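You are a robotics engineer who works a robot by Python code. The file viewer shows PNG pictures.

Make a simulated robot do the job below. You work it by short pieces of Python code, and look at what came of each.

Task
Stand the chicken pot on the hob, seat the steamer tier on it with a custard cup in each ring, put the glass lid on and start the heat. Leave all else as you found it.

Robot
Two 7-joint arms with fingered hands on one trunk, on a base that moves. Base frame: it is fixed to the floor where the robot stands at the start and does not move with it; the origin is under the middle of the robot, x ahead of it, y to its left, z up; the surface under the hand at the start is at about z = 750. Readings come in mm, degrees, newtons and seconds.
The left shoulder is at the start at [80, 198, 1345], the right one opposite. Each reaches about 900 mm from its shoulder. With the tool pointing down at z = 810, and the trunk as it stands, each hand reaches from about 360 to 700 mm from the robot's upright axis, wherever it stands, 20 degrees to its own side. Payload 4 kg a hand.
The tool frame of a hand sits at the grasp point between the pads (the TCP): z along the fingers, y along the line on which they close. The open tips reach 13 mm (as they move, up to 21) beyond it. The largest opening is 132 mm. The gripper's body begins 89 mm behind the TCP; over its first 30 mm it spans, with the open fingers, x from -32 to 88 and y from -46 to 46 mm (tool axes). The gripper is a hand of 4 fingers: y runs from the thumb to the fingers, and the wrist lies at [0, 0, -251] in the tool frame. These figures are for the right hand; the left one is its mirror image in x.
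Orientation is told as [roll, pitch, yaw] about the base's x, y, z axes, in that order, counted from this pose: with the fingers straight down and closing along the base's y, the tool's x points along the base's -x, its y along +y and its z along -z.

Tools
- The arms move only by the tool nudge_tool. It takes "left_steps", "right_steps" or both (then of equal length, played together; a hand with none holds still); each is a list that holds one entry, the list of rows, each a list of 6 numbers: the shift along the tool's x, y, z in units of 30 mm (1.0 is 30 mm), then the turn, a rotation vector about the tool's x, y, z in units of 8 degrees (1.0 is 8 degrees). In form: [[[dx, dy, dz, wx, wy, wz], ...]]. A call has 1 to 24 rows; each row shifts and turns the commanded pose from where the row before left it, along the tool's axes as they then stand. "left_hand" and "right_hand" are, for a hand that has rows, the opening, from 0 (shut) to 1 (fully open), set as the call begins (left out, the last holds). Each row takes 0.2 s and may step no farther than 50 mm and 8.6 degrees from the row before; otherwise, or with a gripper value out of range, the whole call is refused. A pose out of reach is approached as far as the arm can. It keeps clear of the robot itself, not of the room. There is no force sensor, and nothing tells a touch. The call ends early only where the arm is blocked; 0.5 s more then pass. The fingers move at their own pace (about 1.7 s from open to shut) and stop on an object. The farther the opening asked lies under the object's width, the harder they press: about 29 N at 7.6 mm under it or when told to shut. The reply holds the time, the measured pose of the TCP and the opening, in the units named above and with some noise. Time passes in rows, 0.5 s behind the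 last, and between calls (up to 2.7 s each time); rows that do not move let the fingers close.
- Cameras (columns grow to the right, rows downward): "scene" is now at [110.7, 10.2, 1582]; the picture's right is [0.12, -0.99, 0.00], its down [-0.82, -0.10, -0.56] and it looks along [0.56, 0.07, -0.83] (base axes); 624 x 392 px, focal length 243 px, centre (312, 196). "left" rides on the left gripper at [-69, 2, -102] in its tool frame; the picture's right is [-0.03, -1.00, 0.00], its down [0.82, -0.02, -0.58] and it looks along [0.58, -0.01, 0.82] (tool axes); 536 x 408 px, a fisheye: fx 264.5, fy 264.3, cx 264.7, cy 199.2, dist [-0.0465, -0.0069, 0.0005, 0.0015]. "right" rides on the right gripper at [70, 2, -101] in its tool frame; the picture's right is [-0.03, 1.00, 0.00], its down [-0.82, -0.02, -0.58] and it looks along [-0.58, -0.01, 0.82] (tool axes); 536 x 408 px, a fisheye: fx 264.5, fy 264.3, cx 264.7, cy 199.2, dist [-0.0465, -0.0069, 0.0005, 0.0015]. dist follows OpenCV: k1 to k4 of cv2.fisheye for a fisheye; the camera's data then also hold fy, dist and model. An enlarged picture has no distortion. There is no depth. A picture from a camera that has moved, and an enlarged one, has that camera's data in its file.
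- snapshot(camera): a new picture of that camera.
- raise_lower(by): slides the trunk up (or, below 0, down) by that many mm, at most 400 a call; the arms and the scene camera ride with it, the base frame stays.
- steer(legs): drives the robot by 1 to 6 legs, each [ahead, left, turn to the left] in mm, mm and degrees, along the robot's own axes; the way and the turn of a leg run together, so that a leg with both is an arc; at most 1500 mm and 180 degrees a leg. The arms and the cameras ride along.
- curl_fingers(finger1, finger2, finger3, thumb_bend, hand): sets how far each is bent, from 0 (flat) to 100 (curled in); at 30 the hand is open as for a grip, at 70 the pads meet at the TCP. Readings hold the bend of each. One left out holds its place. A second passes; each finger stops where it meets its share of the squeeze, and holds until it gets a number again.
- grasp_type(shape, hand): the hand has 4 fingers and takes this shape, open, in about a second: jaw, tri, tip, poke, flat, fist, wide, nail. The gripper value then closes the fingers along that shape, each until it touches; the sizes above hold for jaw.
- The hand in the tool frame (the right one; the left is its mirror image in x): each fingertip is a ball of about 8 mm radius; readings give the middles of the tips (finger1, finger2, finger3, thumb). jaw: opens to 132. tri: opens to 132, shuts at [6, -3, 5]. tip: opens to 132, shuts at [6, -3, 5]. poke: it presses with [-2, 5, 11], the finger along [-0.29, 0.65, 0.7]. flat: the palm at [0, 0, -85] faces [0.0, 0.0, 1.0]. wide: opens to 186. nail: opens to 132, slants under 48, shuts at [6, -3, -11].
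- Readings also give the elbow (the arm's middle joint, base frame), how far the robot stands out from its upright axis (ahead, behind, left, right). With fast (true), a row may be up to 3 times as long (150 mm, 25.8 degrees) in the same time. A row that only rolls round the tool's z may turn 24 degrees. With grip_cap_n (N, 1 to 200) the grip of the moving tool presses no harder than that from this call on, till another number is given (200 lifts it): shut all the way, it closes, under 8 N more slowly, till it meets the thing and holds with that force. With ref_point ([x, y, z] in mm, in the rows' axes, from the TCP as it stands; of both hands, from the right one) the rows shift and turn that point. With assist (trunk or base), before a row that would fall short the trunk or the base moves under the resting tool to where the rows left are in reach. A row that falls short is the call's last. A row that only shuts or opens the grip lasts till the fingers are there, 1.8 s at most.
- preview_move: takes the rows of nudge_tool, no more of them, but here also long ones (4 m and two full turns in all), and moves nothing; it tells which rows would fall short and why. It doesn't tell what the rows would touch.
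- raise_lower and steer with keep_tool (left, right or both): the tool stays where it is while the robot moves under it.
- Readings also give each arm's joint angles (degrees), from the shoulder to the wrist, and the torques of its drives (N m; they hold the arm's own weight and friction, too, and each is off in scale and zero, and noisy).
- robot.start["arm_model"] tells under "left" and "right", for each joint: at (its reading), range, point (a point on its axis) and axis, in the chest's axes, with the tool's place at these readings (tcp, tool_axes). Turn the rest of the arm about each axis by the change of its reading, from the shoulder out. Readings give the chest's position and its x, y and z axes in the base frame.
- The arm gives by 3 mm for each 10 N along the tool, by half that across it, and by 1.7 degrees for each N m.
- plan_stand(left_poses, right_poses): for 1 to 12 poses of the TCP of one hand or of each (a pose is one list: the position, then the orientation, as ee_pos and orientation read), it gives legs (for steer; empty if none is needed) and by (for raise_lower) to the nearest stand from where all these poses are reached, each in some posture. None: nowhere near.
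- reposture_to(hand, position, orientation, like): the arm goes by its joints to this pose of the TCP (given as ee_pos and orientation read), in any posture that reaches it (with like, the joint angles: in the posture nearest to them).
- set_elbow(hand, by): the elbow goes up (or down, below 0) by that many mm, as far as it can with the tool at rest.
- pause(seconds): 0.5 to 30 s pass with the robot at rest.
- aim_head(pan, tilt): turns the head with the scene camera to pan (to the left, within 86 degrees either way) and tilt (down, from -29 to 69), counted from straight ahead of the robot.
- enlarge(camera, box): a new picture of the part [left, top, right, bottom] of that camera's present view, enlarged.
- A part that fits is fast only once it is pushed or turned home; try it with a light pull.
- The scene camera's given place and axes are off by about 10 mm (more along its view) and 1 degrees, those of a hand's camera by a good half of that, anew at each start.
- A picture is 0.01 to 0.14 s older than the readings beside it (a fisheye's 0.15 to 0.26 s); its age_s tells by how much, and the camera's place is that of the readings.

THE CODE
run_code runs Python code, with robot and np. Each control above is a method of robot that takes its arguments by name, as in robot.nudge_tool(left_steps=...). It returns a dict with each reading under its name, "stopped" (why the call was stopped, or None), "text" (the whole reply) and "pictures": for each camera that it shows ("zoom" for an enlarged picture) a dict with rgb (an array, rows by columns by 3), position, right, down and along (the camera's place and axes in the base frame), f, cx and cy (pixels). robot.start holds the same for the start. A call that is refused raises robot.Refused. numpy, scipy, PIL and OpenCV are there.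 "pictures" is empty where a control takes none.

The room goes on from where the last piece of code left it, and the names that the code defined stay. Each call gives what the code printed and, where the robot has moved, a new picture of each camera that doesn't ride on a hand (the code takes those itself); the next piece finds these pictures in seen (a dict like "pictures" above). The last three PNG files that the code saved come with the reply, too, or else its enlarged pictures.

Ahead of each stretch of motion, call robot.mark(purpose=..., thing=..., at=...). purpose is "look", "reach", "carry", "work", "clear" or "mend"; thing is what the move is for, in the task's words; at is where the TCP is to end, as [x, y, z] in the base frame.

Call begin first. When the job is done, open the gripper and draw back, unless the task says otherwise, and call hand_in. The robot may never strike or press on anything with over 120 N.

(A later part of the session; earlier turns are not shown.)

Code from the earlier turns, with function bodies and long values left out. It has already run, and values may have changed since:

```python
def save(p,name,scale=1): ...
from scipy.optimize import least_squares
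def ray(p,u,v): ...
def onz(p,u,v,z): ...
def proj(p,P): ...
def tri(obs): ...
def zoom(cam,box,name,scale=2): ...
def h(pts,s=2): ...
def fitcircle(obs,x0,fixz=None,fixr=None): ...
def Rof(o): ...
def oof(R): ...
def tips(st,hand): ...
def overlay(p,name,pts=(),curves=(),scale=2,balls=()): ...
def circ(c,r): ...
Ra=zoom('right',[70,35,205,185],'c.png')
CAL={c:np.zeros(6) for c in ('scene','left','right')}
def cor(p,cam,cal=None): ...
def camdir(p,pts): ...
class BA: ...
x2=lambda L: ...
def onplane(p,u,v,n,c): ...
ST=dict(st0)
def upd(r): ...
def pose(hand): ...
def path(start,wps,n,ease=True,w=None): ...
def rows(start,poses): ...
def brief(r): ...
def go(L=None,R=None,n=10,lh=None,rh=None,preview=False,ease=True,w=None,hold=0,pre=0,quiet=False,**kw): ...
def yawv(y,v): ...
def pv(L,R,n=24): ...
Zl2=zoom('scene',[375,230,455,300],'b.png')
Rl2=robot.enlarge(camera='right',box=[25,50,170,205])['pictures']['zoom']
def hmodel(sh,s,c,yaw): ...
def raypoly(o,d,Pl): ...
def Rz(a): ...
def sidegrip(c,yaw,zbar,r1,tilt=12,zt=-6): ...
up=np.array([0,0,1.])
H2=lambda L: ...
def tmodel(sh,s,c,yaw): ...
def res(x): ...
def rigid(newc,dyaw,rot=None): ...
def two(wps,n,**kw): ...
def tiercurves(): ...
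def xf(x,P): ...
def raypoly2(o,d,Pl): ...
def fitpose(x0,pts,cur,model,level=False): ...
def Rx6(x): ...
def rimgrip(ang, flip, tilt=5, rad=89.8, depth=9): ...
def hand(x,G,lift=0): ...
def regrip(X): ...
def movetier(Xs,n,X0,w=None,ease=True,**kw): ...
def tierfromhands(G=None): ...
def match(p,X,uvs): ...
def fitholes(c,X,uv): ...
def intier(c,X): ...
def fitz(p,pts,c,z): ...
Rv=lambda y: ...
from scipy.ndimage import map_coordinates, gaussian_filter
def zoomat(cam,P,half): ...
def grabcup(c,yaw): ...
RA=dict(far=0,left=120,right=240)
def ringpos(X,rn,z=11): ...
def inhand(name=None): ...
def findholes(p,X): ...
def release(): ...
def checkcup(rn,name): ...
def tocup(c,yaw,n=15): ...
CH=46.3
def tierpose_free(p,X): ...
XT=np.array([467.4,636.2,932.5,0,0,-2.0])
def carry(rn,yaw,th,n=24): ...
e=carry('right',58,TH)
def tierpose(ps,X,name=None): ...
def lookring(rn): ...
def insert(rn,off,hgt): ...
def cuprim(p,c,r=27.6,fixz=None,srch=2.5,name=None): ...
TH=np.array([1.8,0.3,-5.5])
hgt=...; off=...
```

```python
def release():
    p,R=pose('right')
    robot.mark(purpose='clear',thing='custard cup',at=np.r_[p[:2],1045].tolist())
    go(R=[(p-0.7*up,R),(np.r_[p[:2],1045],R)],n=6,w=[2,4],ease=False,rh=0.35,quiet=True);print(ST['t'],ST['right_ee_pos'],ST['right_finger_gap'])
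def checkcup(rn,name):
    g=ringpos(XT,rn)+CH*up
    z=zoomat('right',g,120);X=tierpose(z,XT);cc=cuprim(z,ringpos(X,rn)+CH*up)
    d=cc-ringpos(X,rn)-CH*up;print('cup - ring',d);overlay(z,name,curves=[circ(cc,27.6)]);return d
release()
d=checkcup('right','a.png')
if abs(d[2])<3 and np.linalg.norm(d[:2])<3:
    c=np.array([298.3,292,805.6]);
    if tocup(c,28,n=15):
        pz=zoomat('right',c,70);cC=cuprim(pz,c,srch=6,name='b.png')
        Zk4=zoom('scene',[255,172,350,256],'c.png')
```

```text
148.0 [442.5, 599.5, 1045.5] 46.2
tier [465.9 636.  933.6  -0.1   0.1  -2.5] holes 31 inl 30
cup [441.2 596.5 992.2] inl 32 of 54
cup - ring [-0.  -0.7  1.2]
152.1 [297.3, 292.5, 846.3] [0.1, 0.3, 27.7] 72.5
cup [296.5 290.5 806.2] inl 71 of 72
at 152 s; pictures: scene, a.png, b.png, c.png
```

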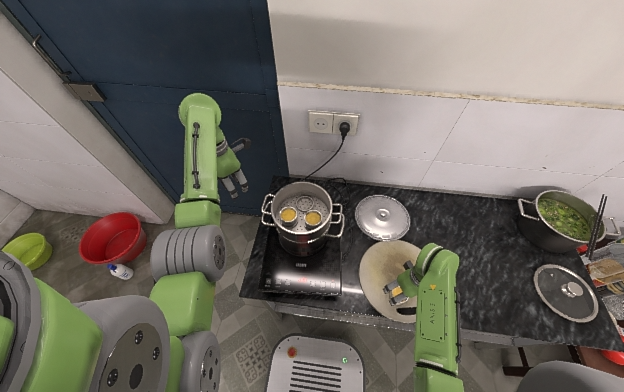

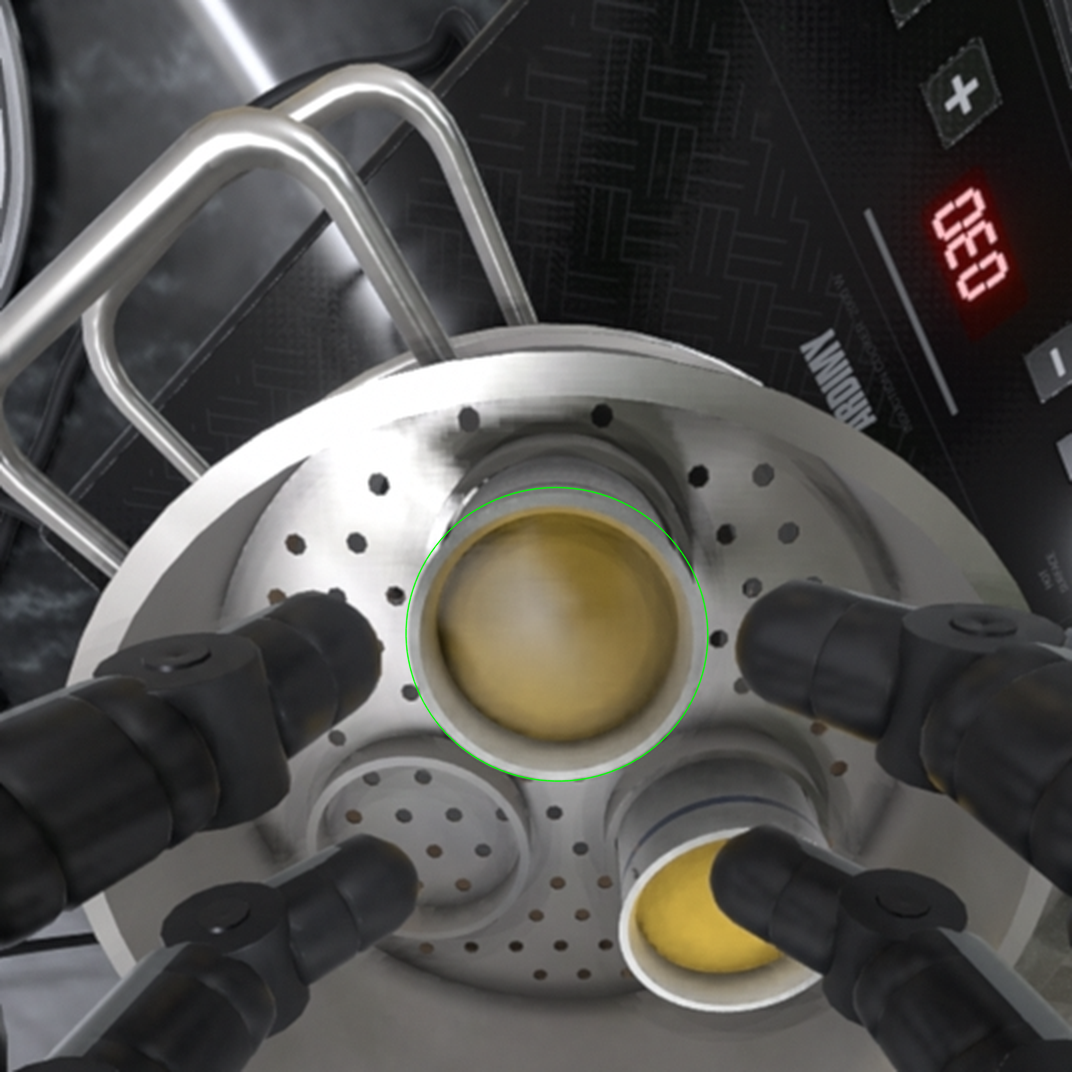

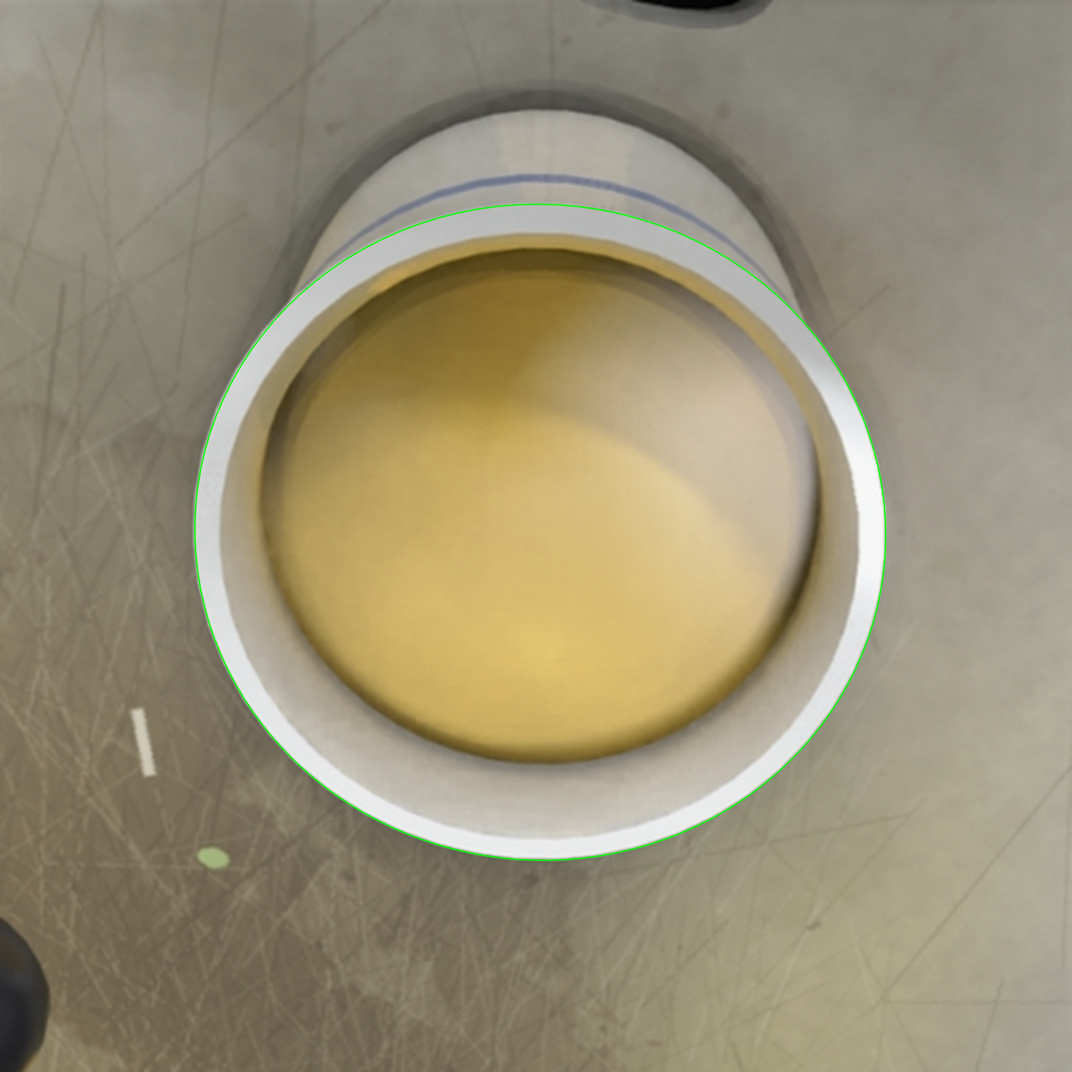

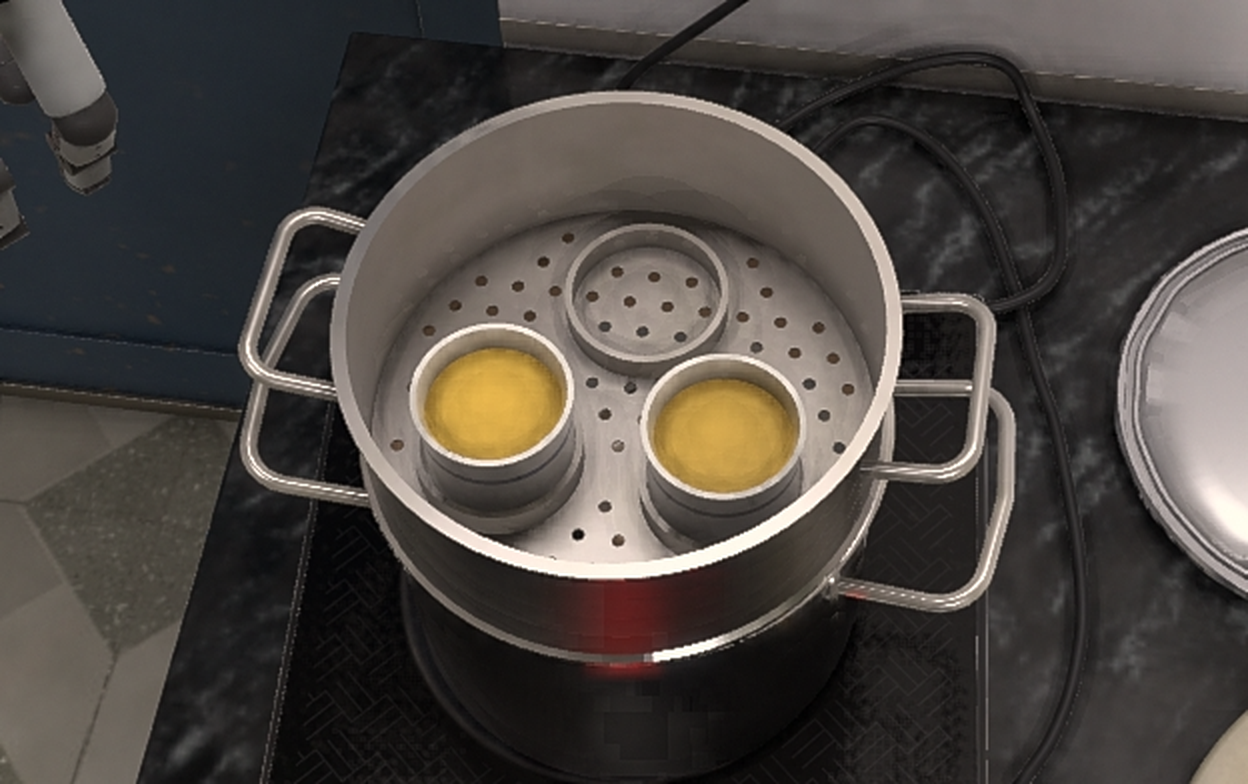

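```python
import inspect
print(pose('right'))
r=robot.snapshot(camera='right'); save(r['pictures']['right'],'a.png') if False else None
from PIL import Image
Image.fromarray(r['pictures']['right']['rgb']).resize((1072,816)).save('a.png')
```

```text
(array([297.3, 292.5, 846.3]), array([[-0.9, -0.5, -0. ],
       [-0.5,  0.9, -0. ],
       [ 0. ,  0. , -1. ]]))
at 152 s; pictures: a.png
```

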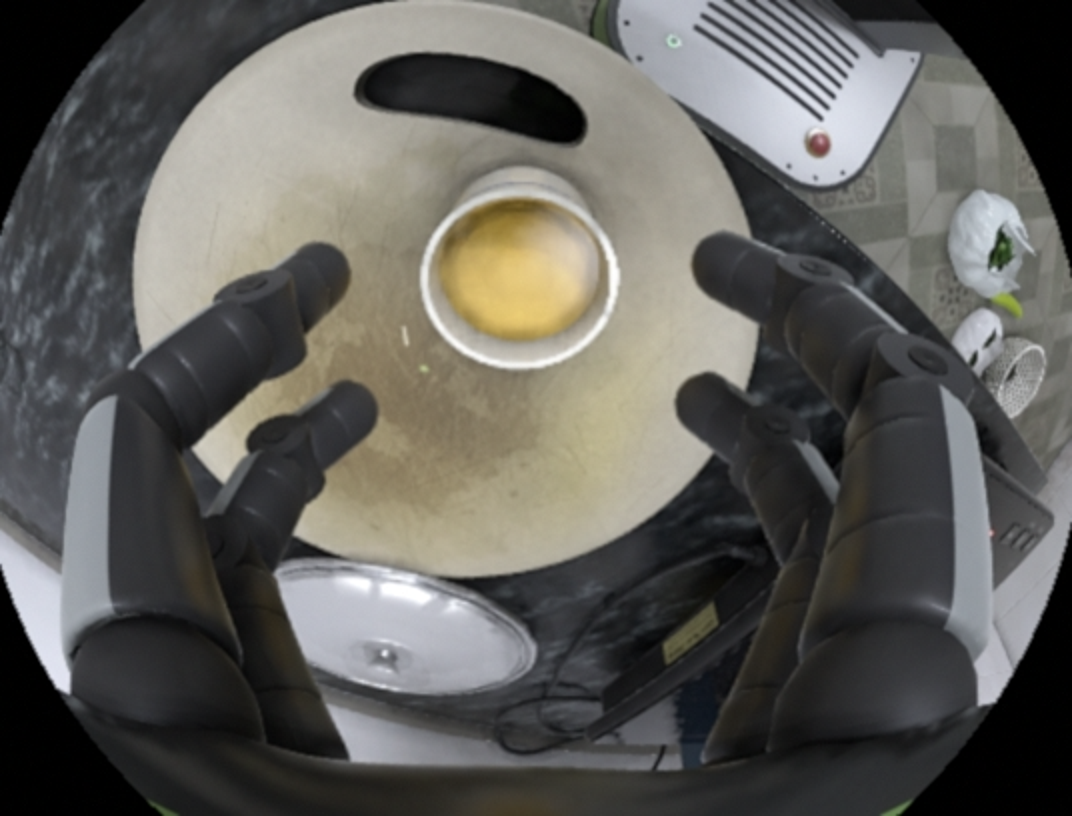

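```python
robot.mark(purpose='reach',thing='custard cup',at=[297,291,800.5])
grabcup(np.array([297,291,806]),28)
th=inhand('a.png')
```

```text
[297.2, 290.6, 801.1] [0.0, 0.1, 28.3] 37.1 [[17.6, 25.2, 5.3], [-18.2, 25.9, 5.4], [-17.7, -25.3, 4.8], [19.1, -25.9, 4.8]] None
cup [297.2 289.7 805. ] inl 66 of 66
in hand [ 0.4 -0.8 -3.9]
at 155 s; pictures: scene, a.png
```

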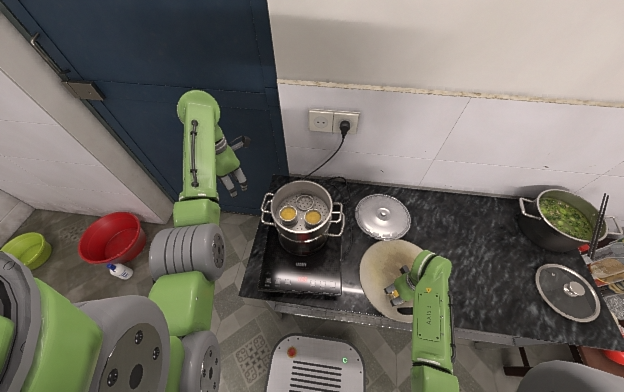

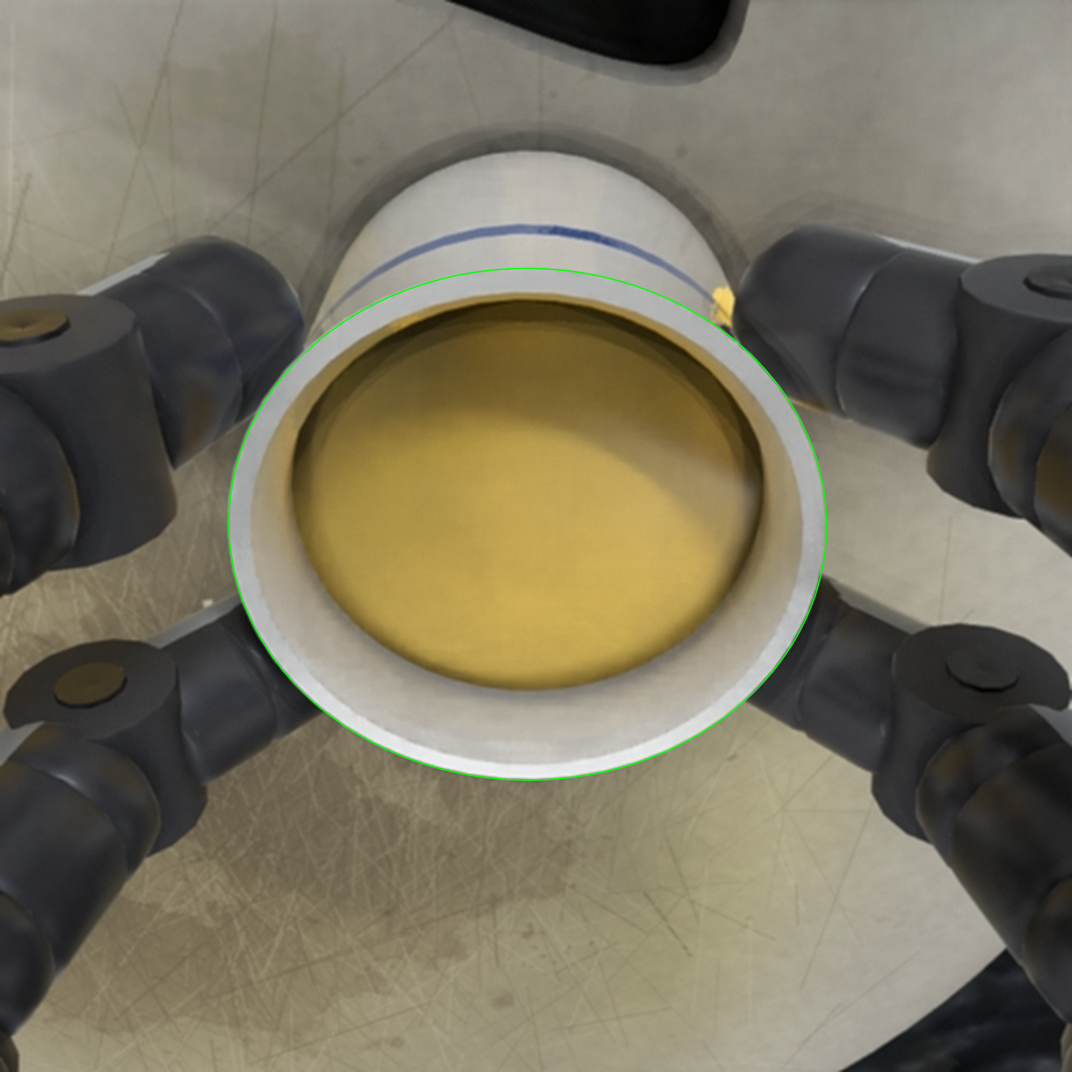

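```python
p,R=pose('right')
z=zoomat('right',p+R@np.array([17,18,3]),30)
overlay(z,'a.png')
```

```text
at 155 s; pictures: a.png
```

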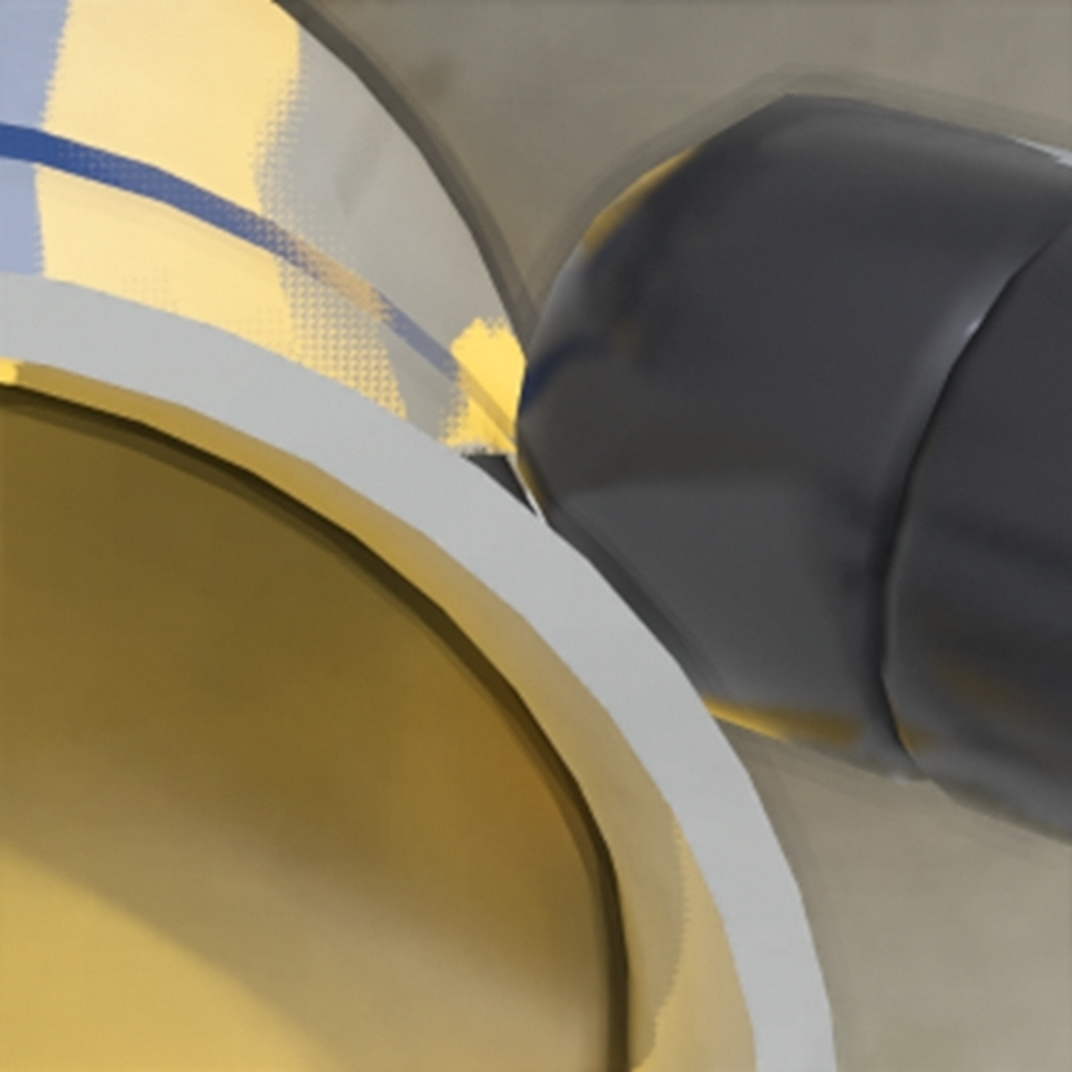

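```python
TH=th.copy()
XT=np.array(XT,float);print(XT)
e=carry('far',-2,TH)
if e is not None: off,hgt=lookring('far')
```

```text
[467.4 636.2 932.5   0.    0.   -2. ]
max step 41.922758935507446
161.2 [515.6, 634.8, 1008.3] [0.4, -0.4, -2.1] 36.7 None aim [ 513.8  635.4 1005.9]
cup [ 514.   634.5 1013.4] inl 44 of 61
tier [464.4 637.3 930.7   0.2  -0.1  -2.3] holes 16 inl 16
offset [-4.   0.6] tool [ 4.   0.4 -0. ] foot above floor 25.3 in hand [ 1.6 -0.3 -5.1]
at 161 s; pictures: scene, a.png
```

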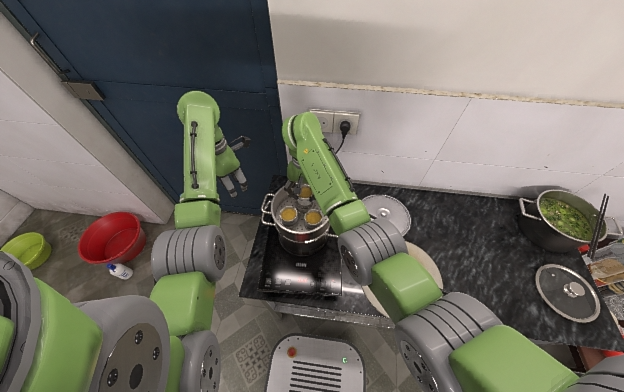

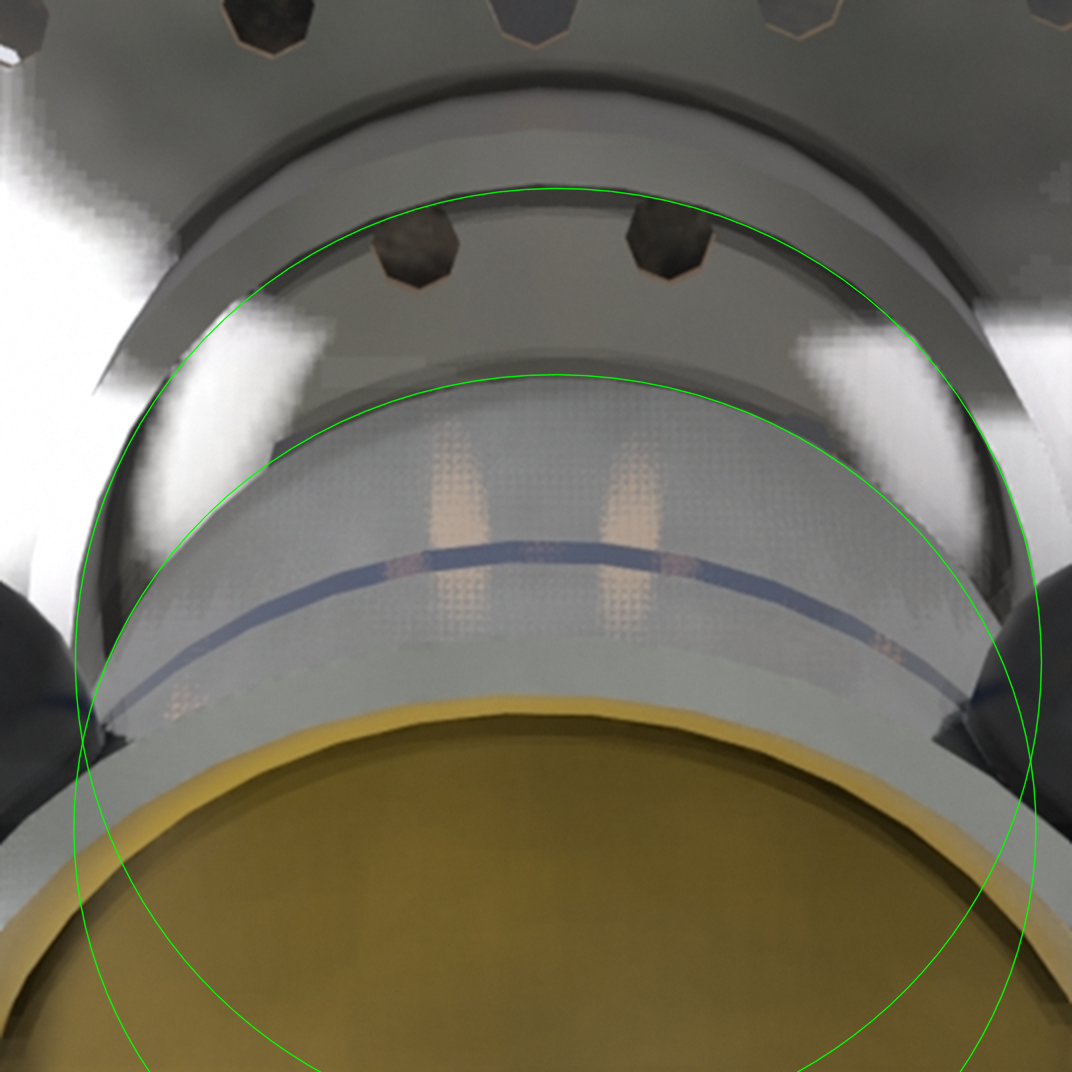

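```python
off,hgt=insert('far',off,hgt)
```

```text
[510.2, 635.6, 998.5]
cup [ 509.3  635.2 1004.5] inl 47 of 65
tier [464.6 638.3 931.5   0.   -0.   -2.3] holes 10 inl 10
offset [0.9 1.1] tool [-0.8  1.1  0. ] foot above floor 15.6 in hand [ 0.8 -0.4 -6. ]
[511.5, 638.1, 989.6]
cup [511.6 636.8 996.9] inl 44 of 68
tier [465.8 638.6 932.2   0.1  -0.   -2.3] holes 6 inl 6
offset [-0.1 -0.2] tool [ 0.1 -0.2 -0. ] foot above floor 7.4 in hand [-0.2 -1.3 -7.3]
[511.2, 635.9, 984.3]
cup [510.3 635.9 989.9] inl 44 of 67
tier [465.3 637.7 931.9   0.2  -0.1  -2.4] holes 10 inl 7
offset [ 0.6 -0.4] tool [-0.6 -0.4  0. ] foot above floor 0.7 in hand [ 0.8  0.  -5.6]
at 164 s; pictures: scene, a.png
```

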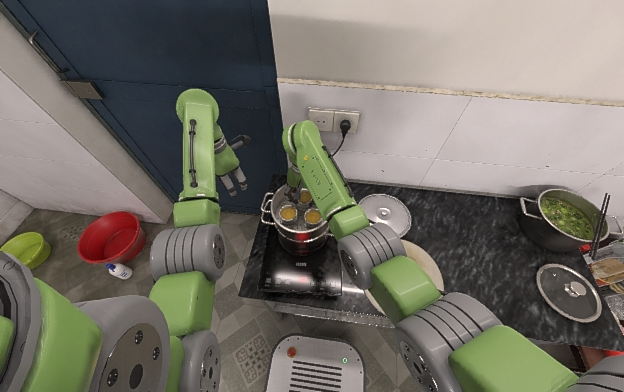

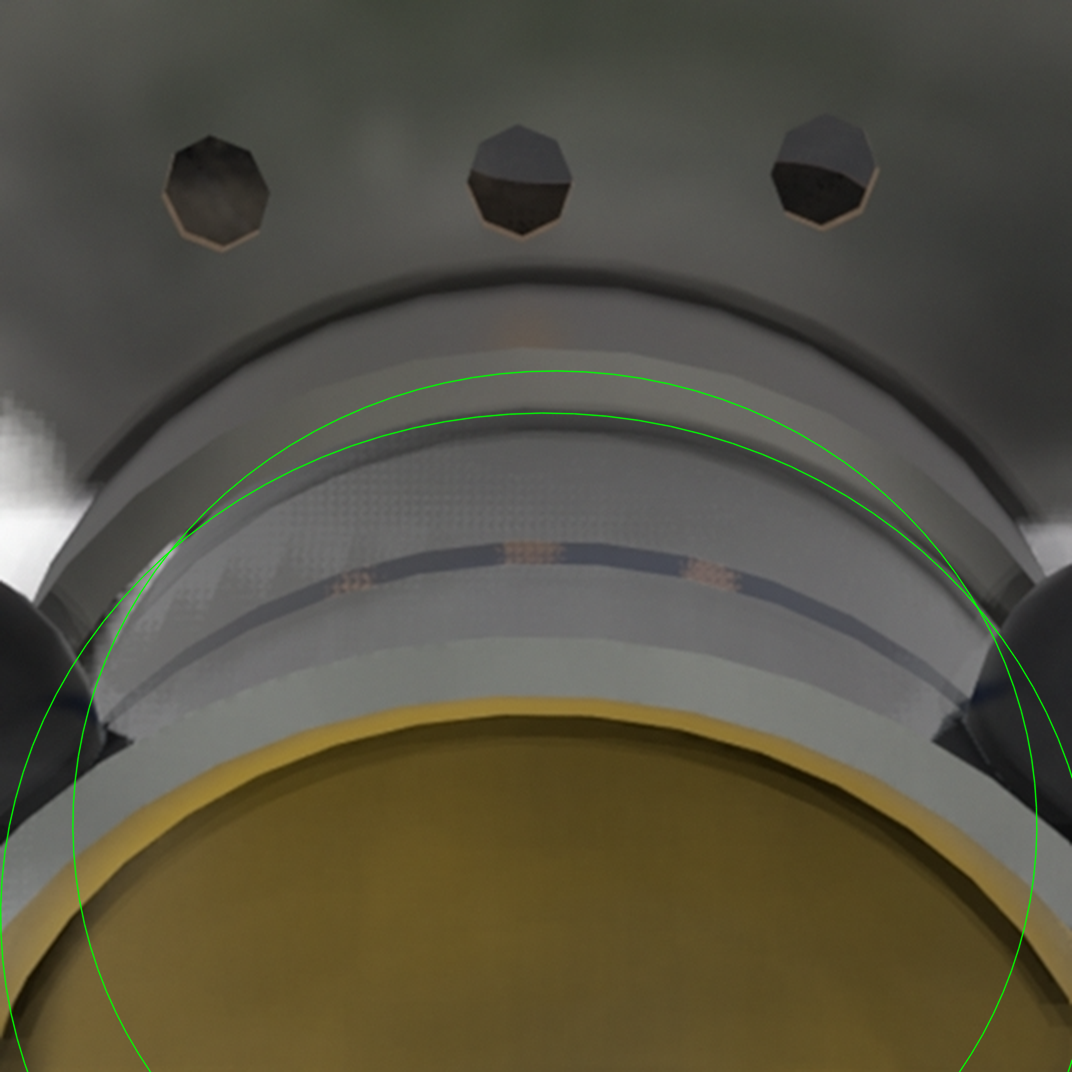

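```python
release()
checkcup('far','a.png')
z=zoomat('right',np.array([466,636,985.]),250);overlay(z,'b.png')
z=zoomat('scene',np.array([466,636,960.]),170);overlay(z,'c.png')
```

```text
166.4 [511.7, 636.1, 1044.4] 45.8
tier [466.  637.5 932.1   0.2  -0.2  -2.3] holes 29 inl 27
cup [511.5 635.7 988.5] inl 52 of 59
cup - ring [-0.5  0.1 -1. ]
at 166 s; pictures: scene, a.png, b.png, c.png
```

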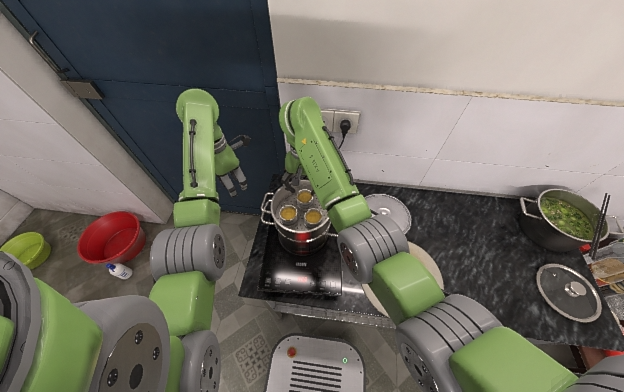

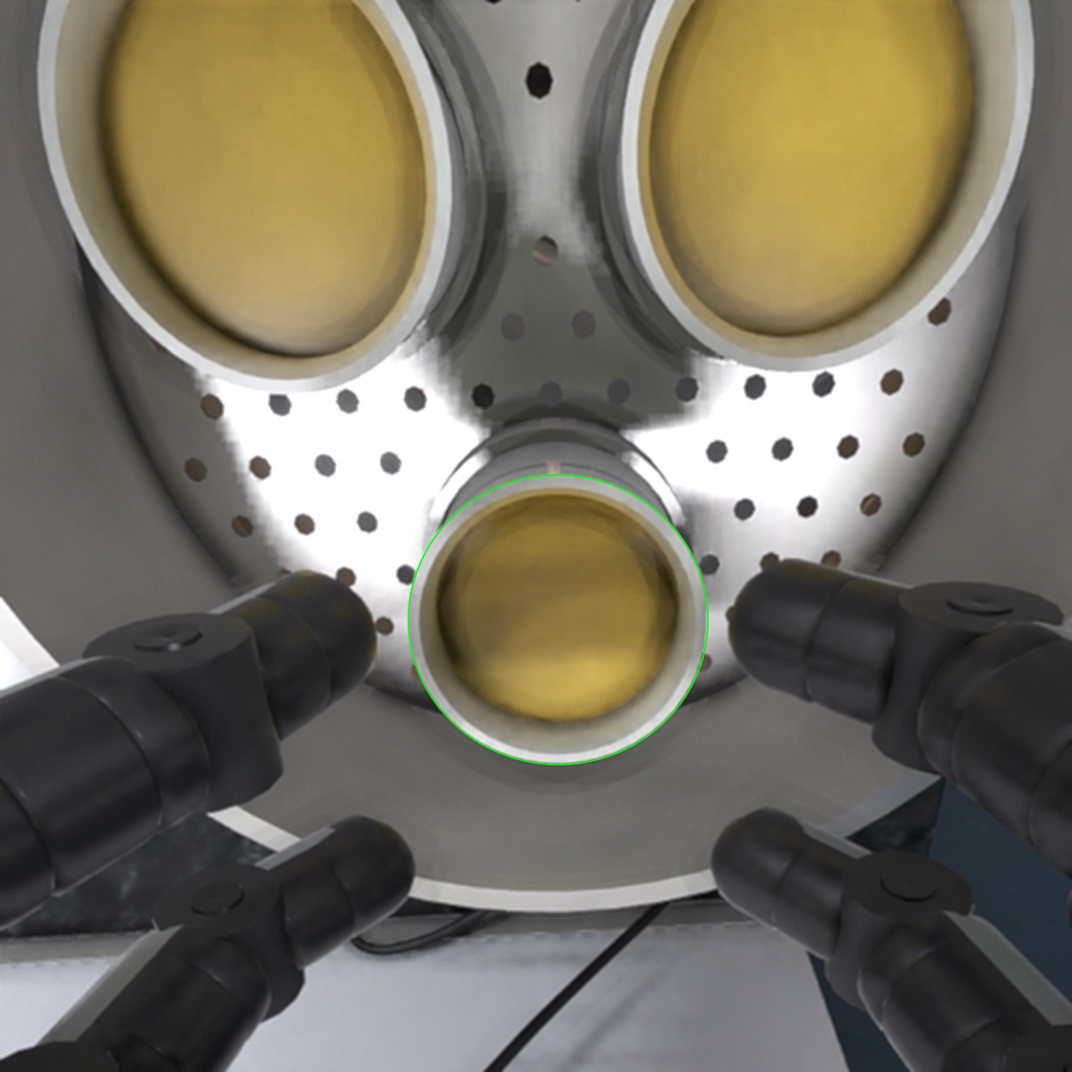

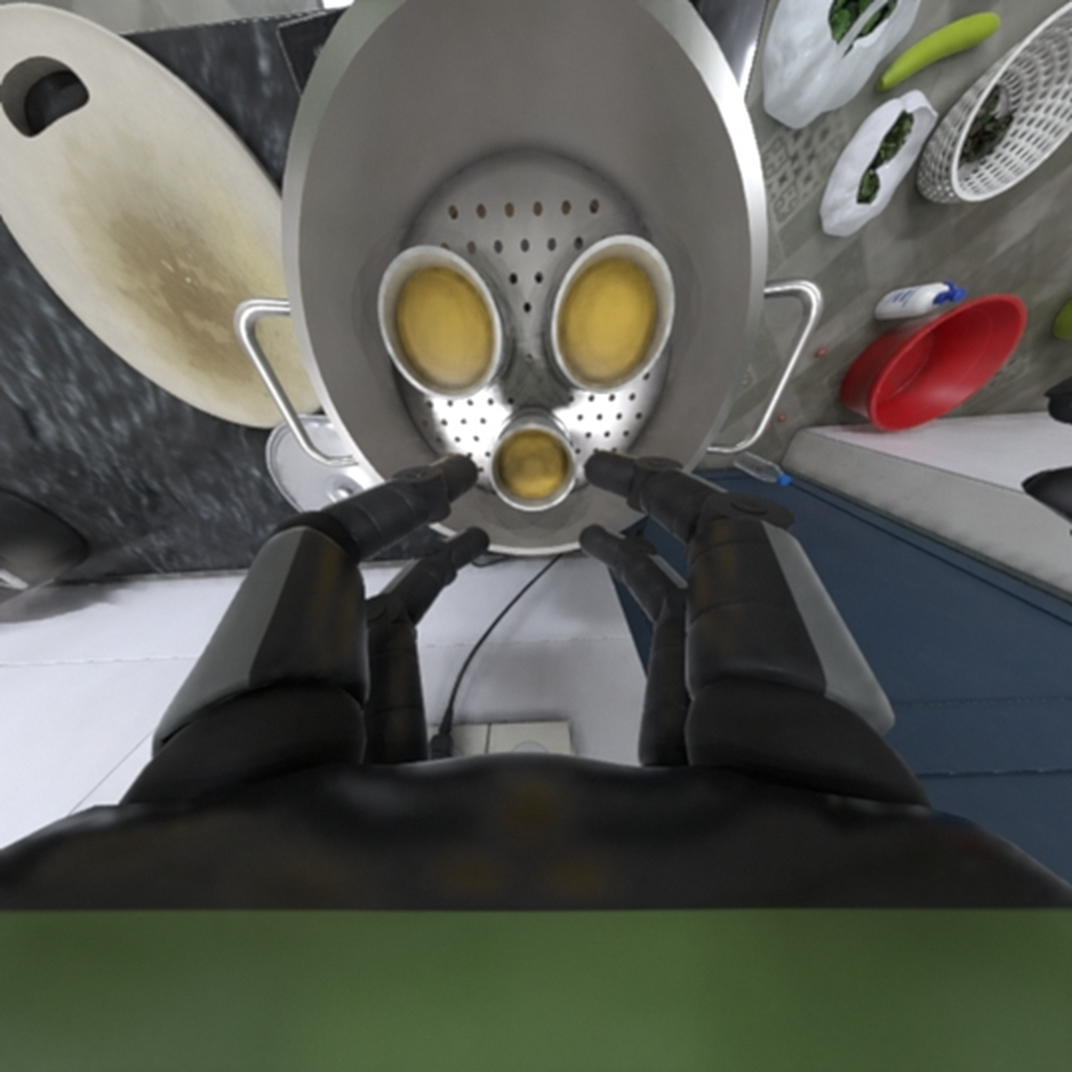

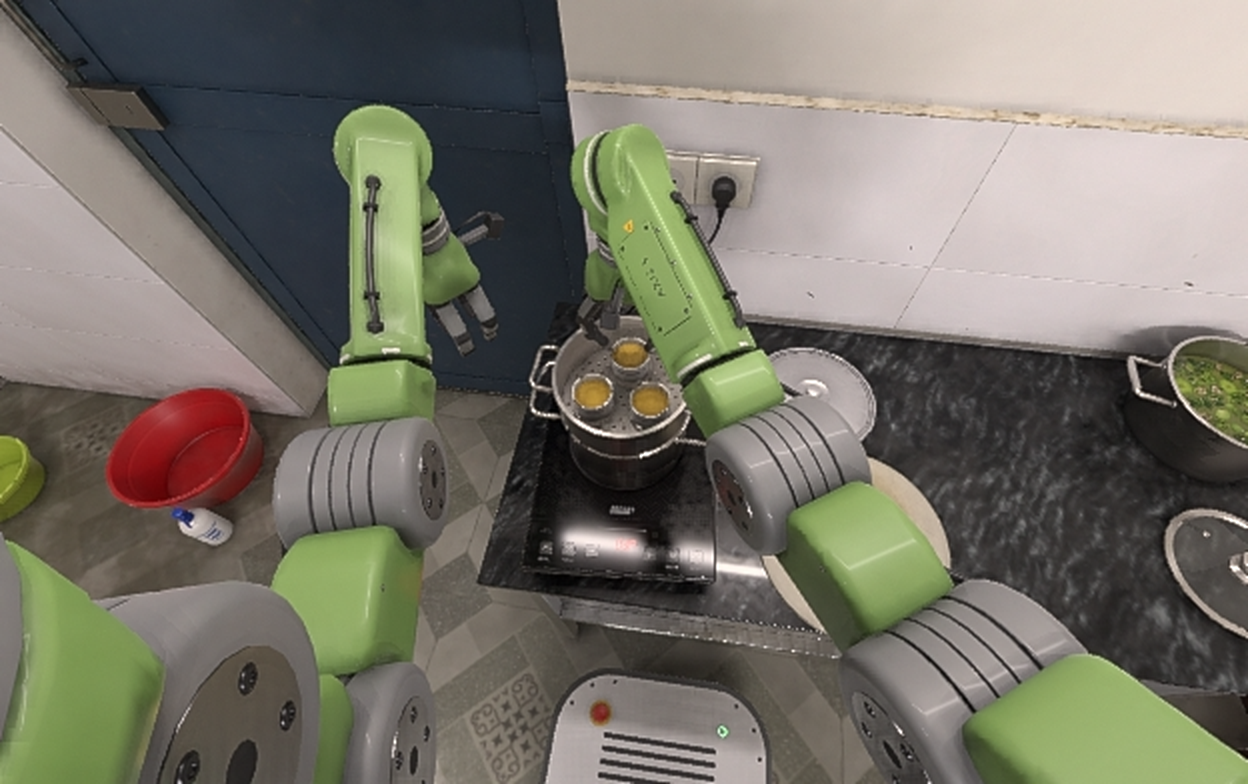

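```python
for n in ['Ra','Zl2','Rl2','R5','R7','R8']:
    v=globals().get(n)
    if v is not None: print(n,v['position'],v['rgb'].shape,v['f'],proj(v,np.array([388,-289,790.])))
Zl3=zoom('scene',[520,252,616,332],'a.png')
Zl3=cor(Zl3,'scene') if False else Zl3
print(Zl3['position'],Zl3['f'])
```

```text
Ra [ 303.2 -106.5 1077.5] (536, 536, 3) 532.7 [[323.2 387.4]]
Zl2 [  63.8    9.8 1586.5] (392, 624, 3) 1358.5 [[295.1 155.7]]
Rl2 [ 306.8 -173.8 1068.5] (536, 536, 3) 246.1 [[324.5 473.3]]
R5 [ 308.3 -175.  1071.2] (408, 536, 3) 264.5 [[ 89.6 150.2]]
R7 [ 305.4 -175.2  957.4] (408, 536, 3) 264.5 [[ 60.2 208.8]]
R8 [ 318.3 -172.5  967.8] (408, 536, 3) 264.5 [[ 52.4 187.6]]
[  70.1  543.5 1659.3] 1188.7
at 166 s; pictures: a.png
```

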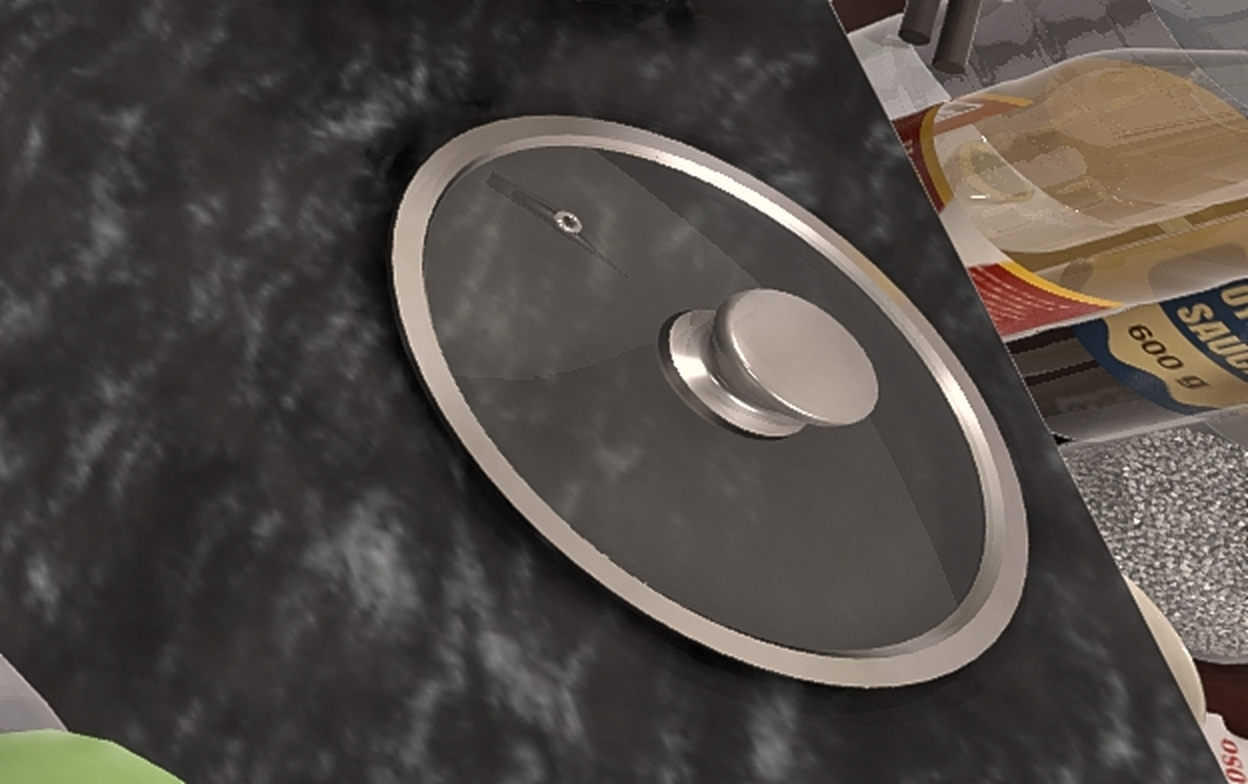

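```python
save(Ra,'a.png',2);save(Zl2,'b.png',2);save(Rl2,'c.png',2)
print(Zl2.keys(), Ra['along'], CAL)
```

```text
dict_keys(['position', 'right', 'down', 'along', 'f', 'cx', 'cy', 'age_s', 'rgb']) [ 0.6 -0.  -0.8] {'scene': array([-9.2, -2.5, 22.9, -0.2, -0.1,  0.4]), 'left': array([-1.3,  2.9, -2. , -0.2,  0. , -0.2]), 'right': array([ 1.4,  4.8, 11.8, -0.1, -0. ,  0.5])}
at 166 s; pictures: a.png, b.png, c.png
```

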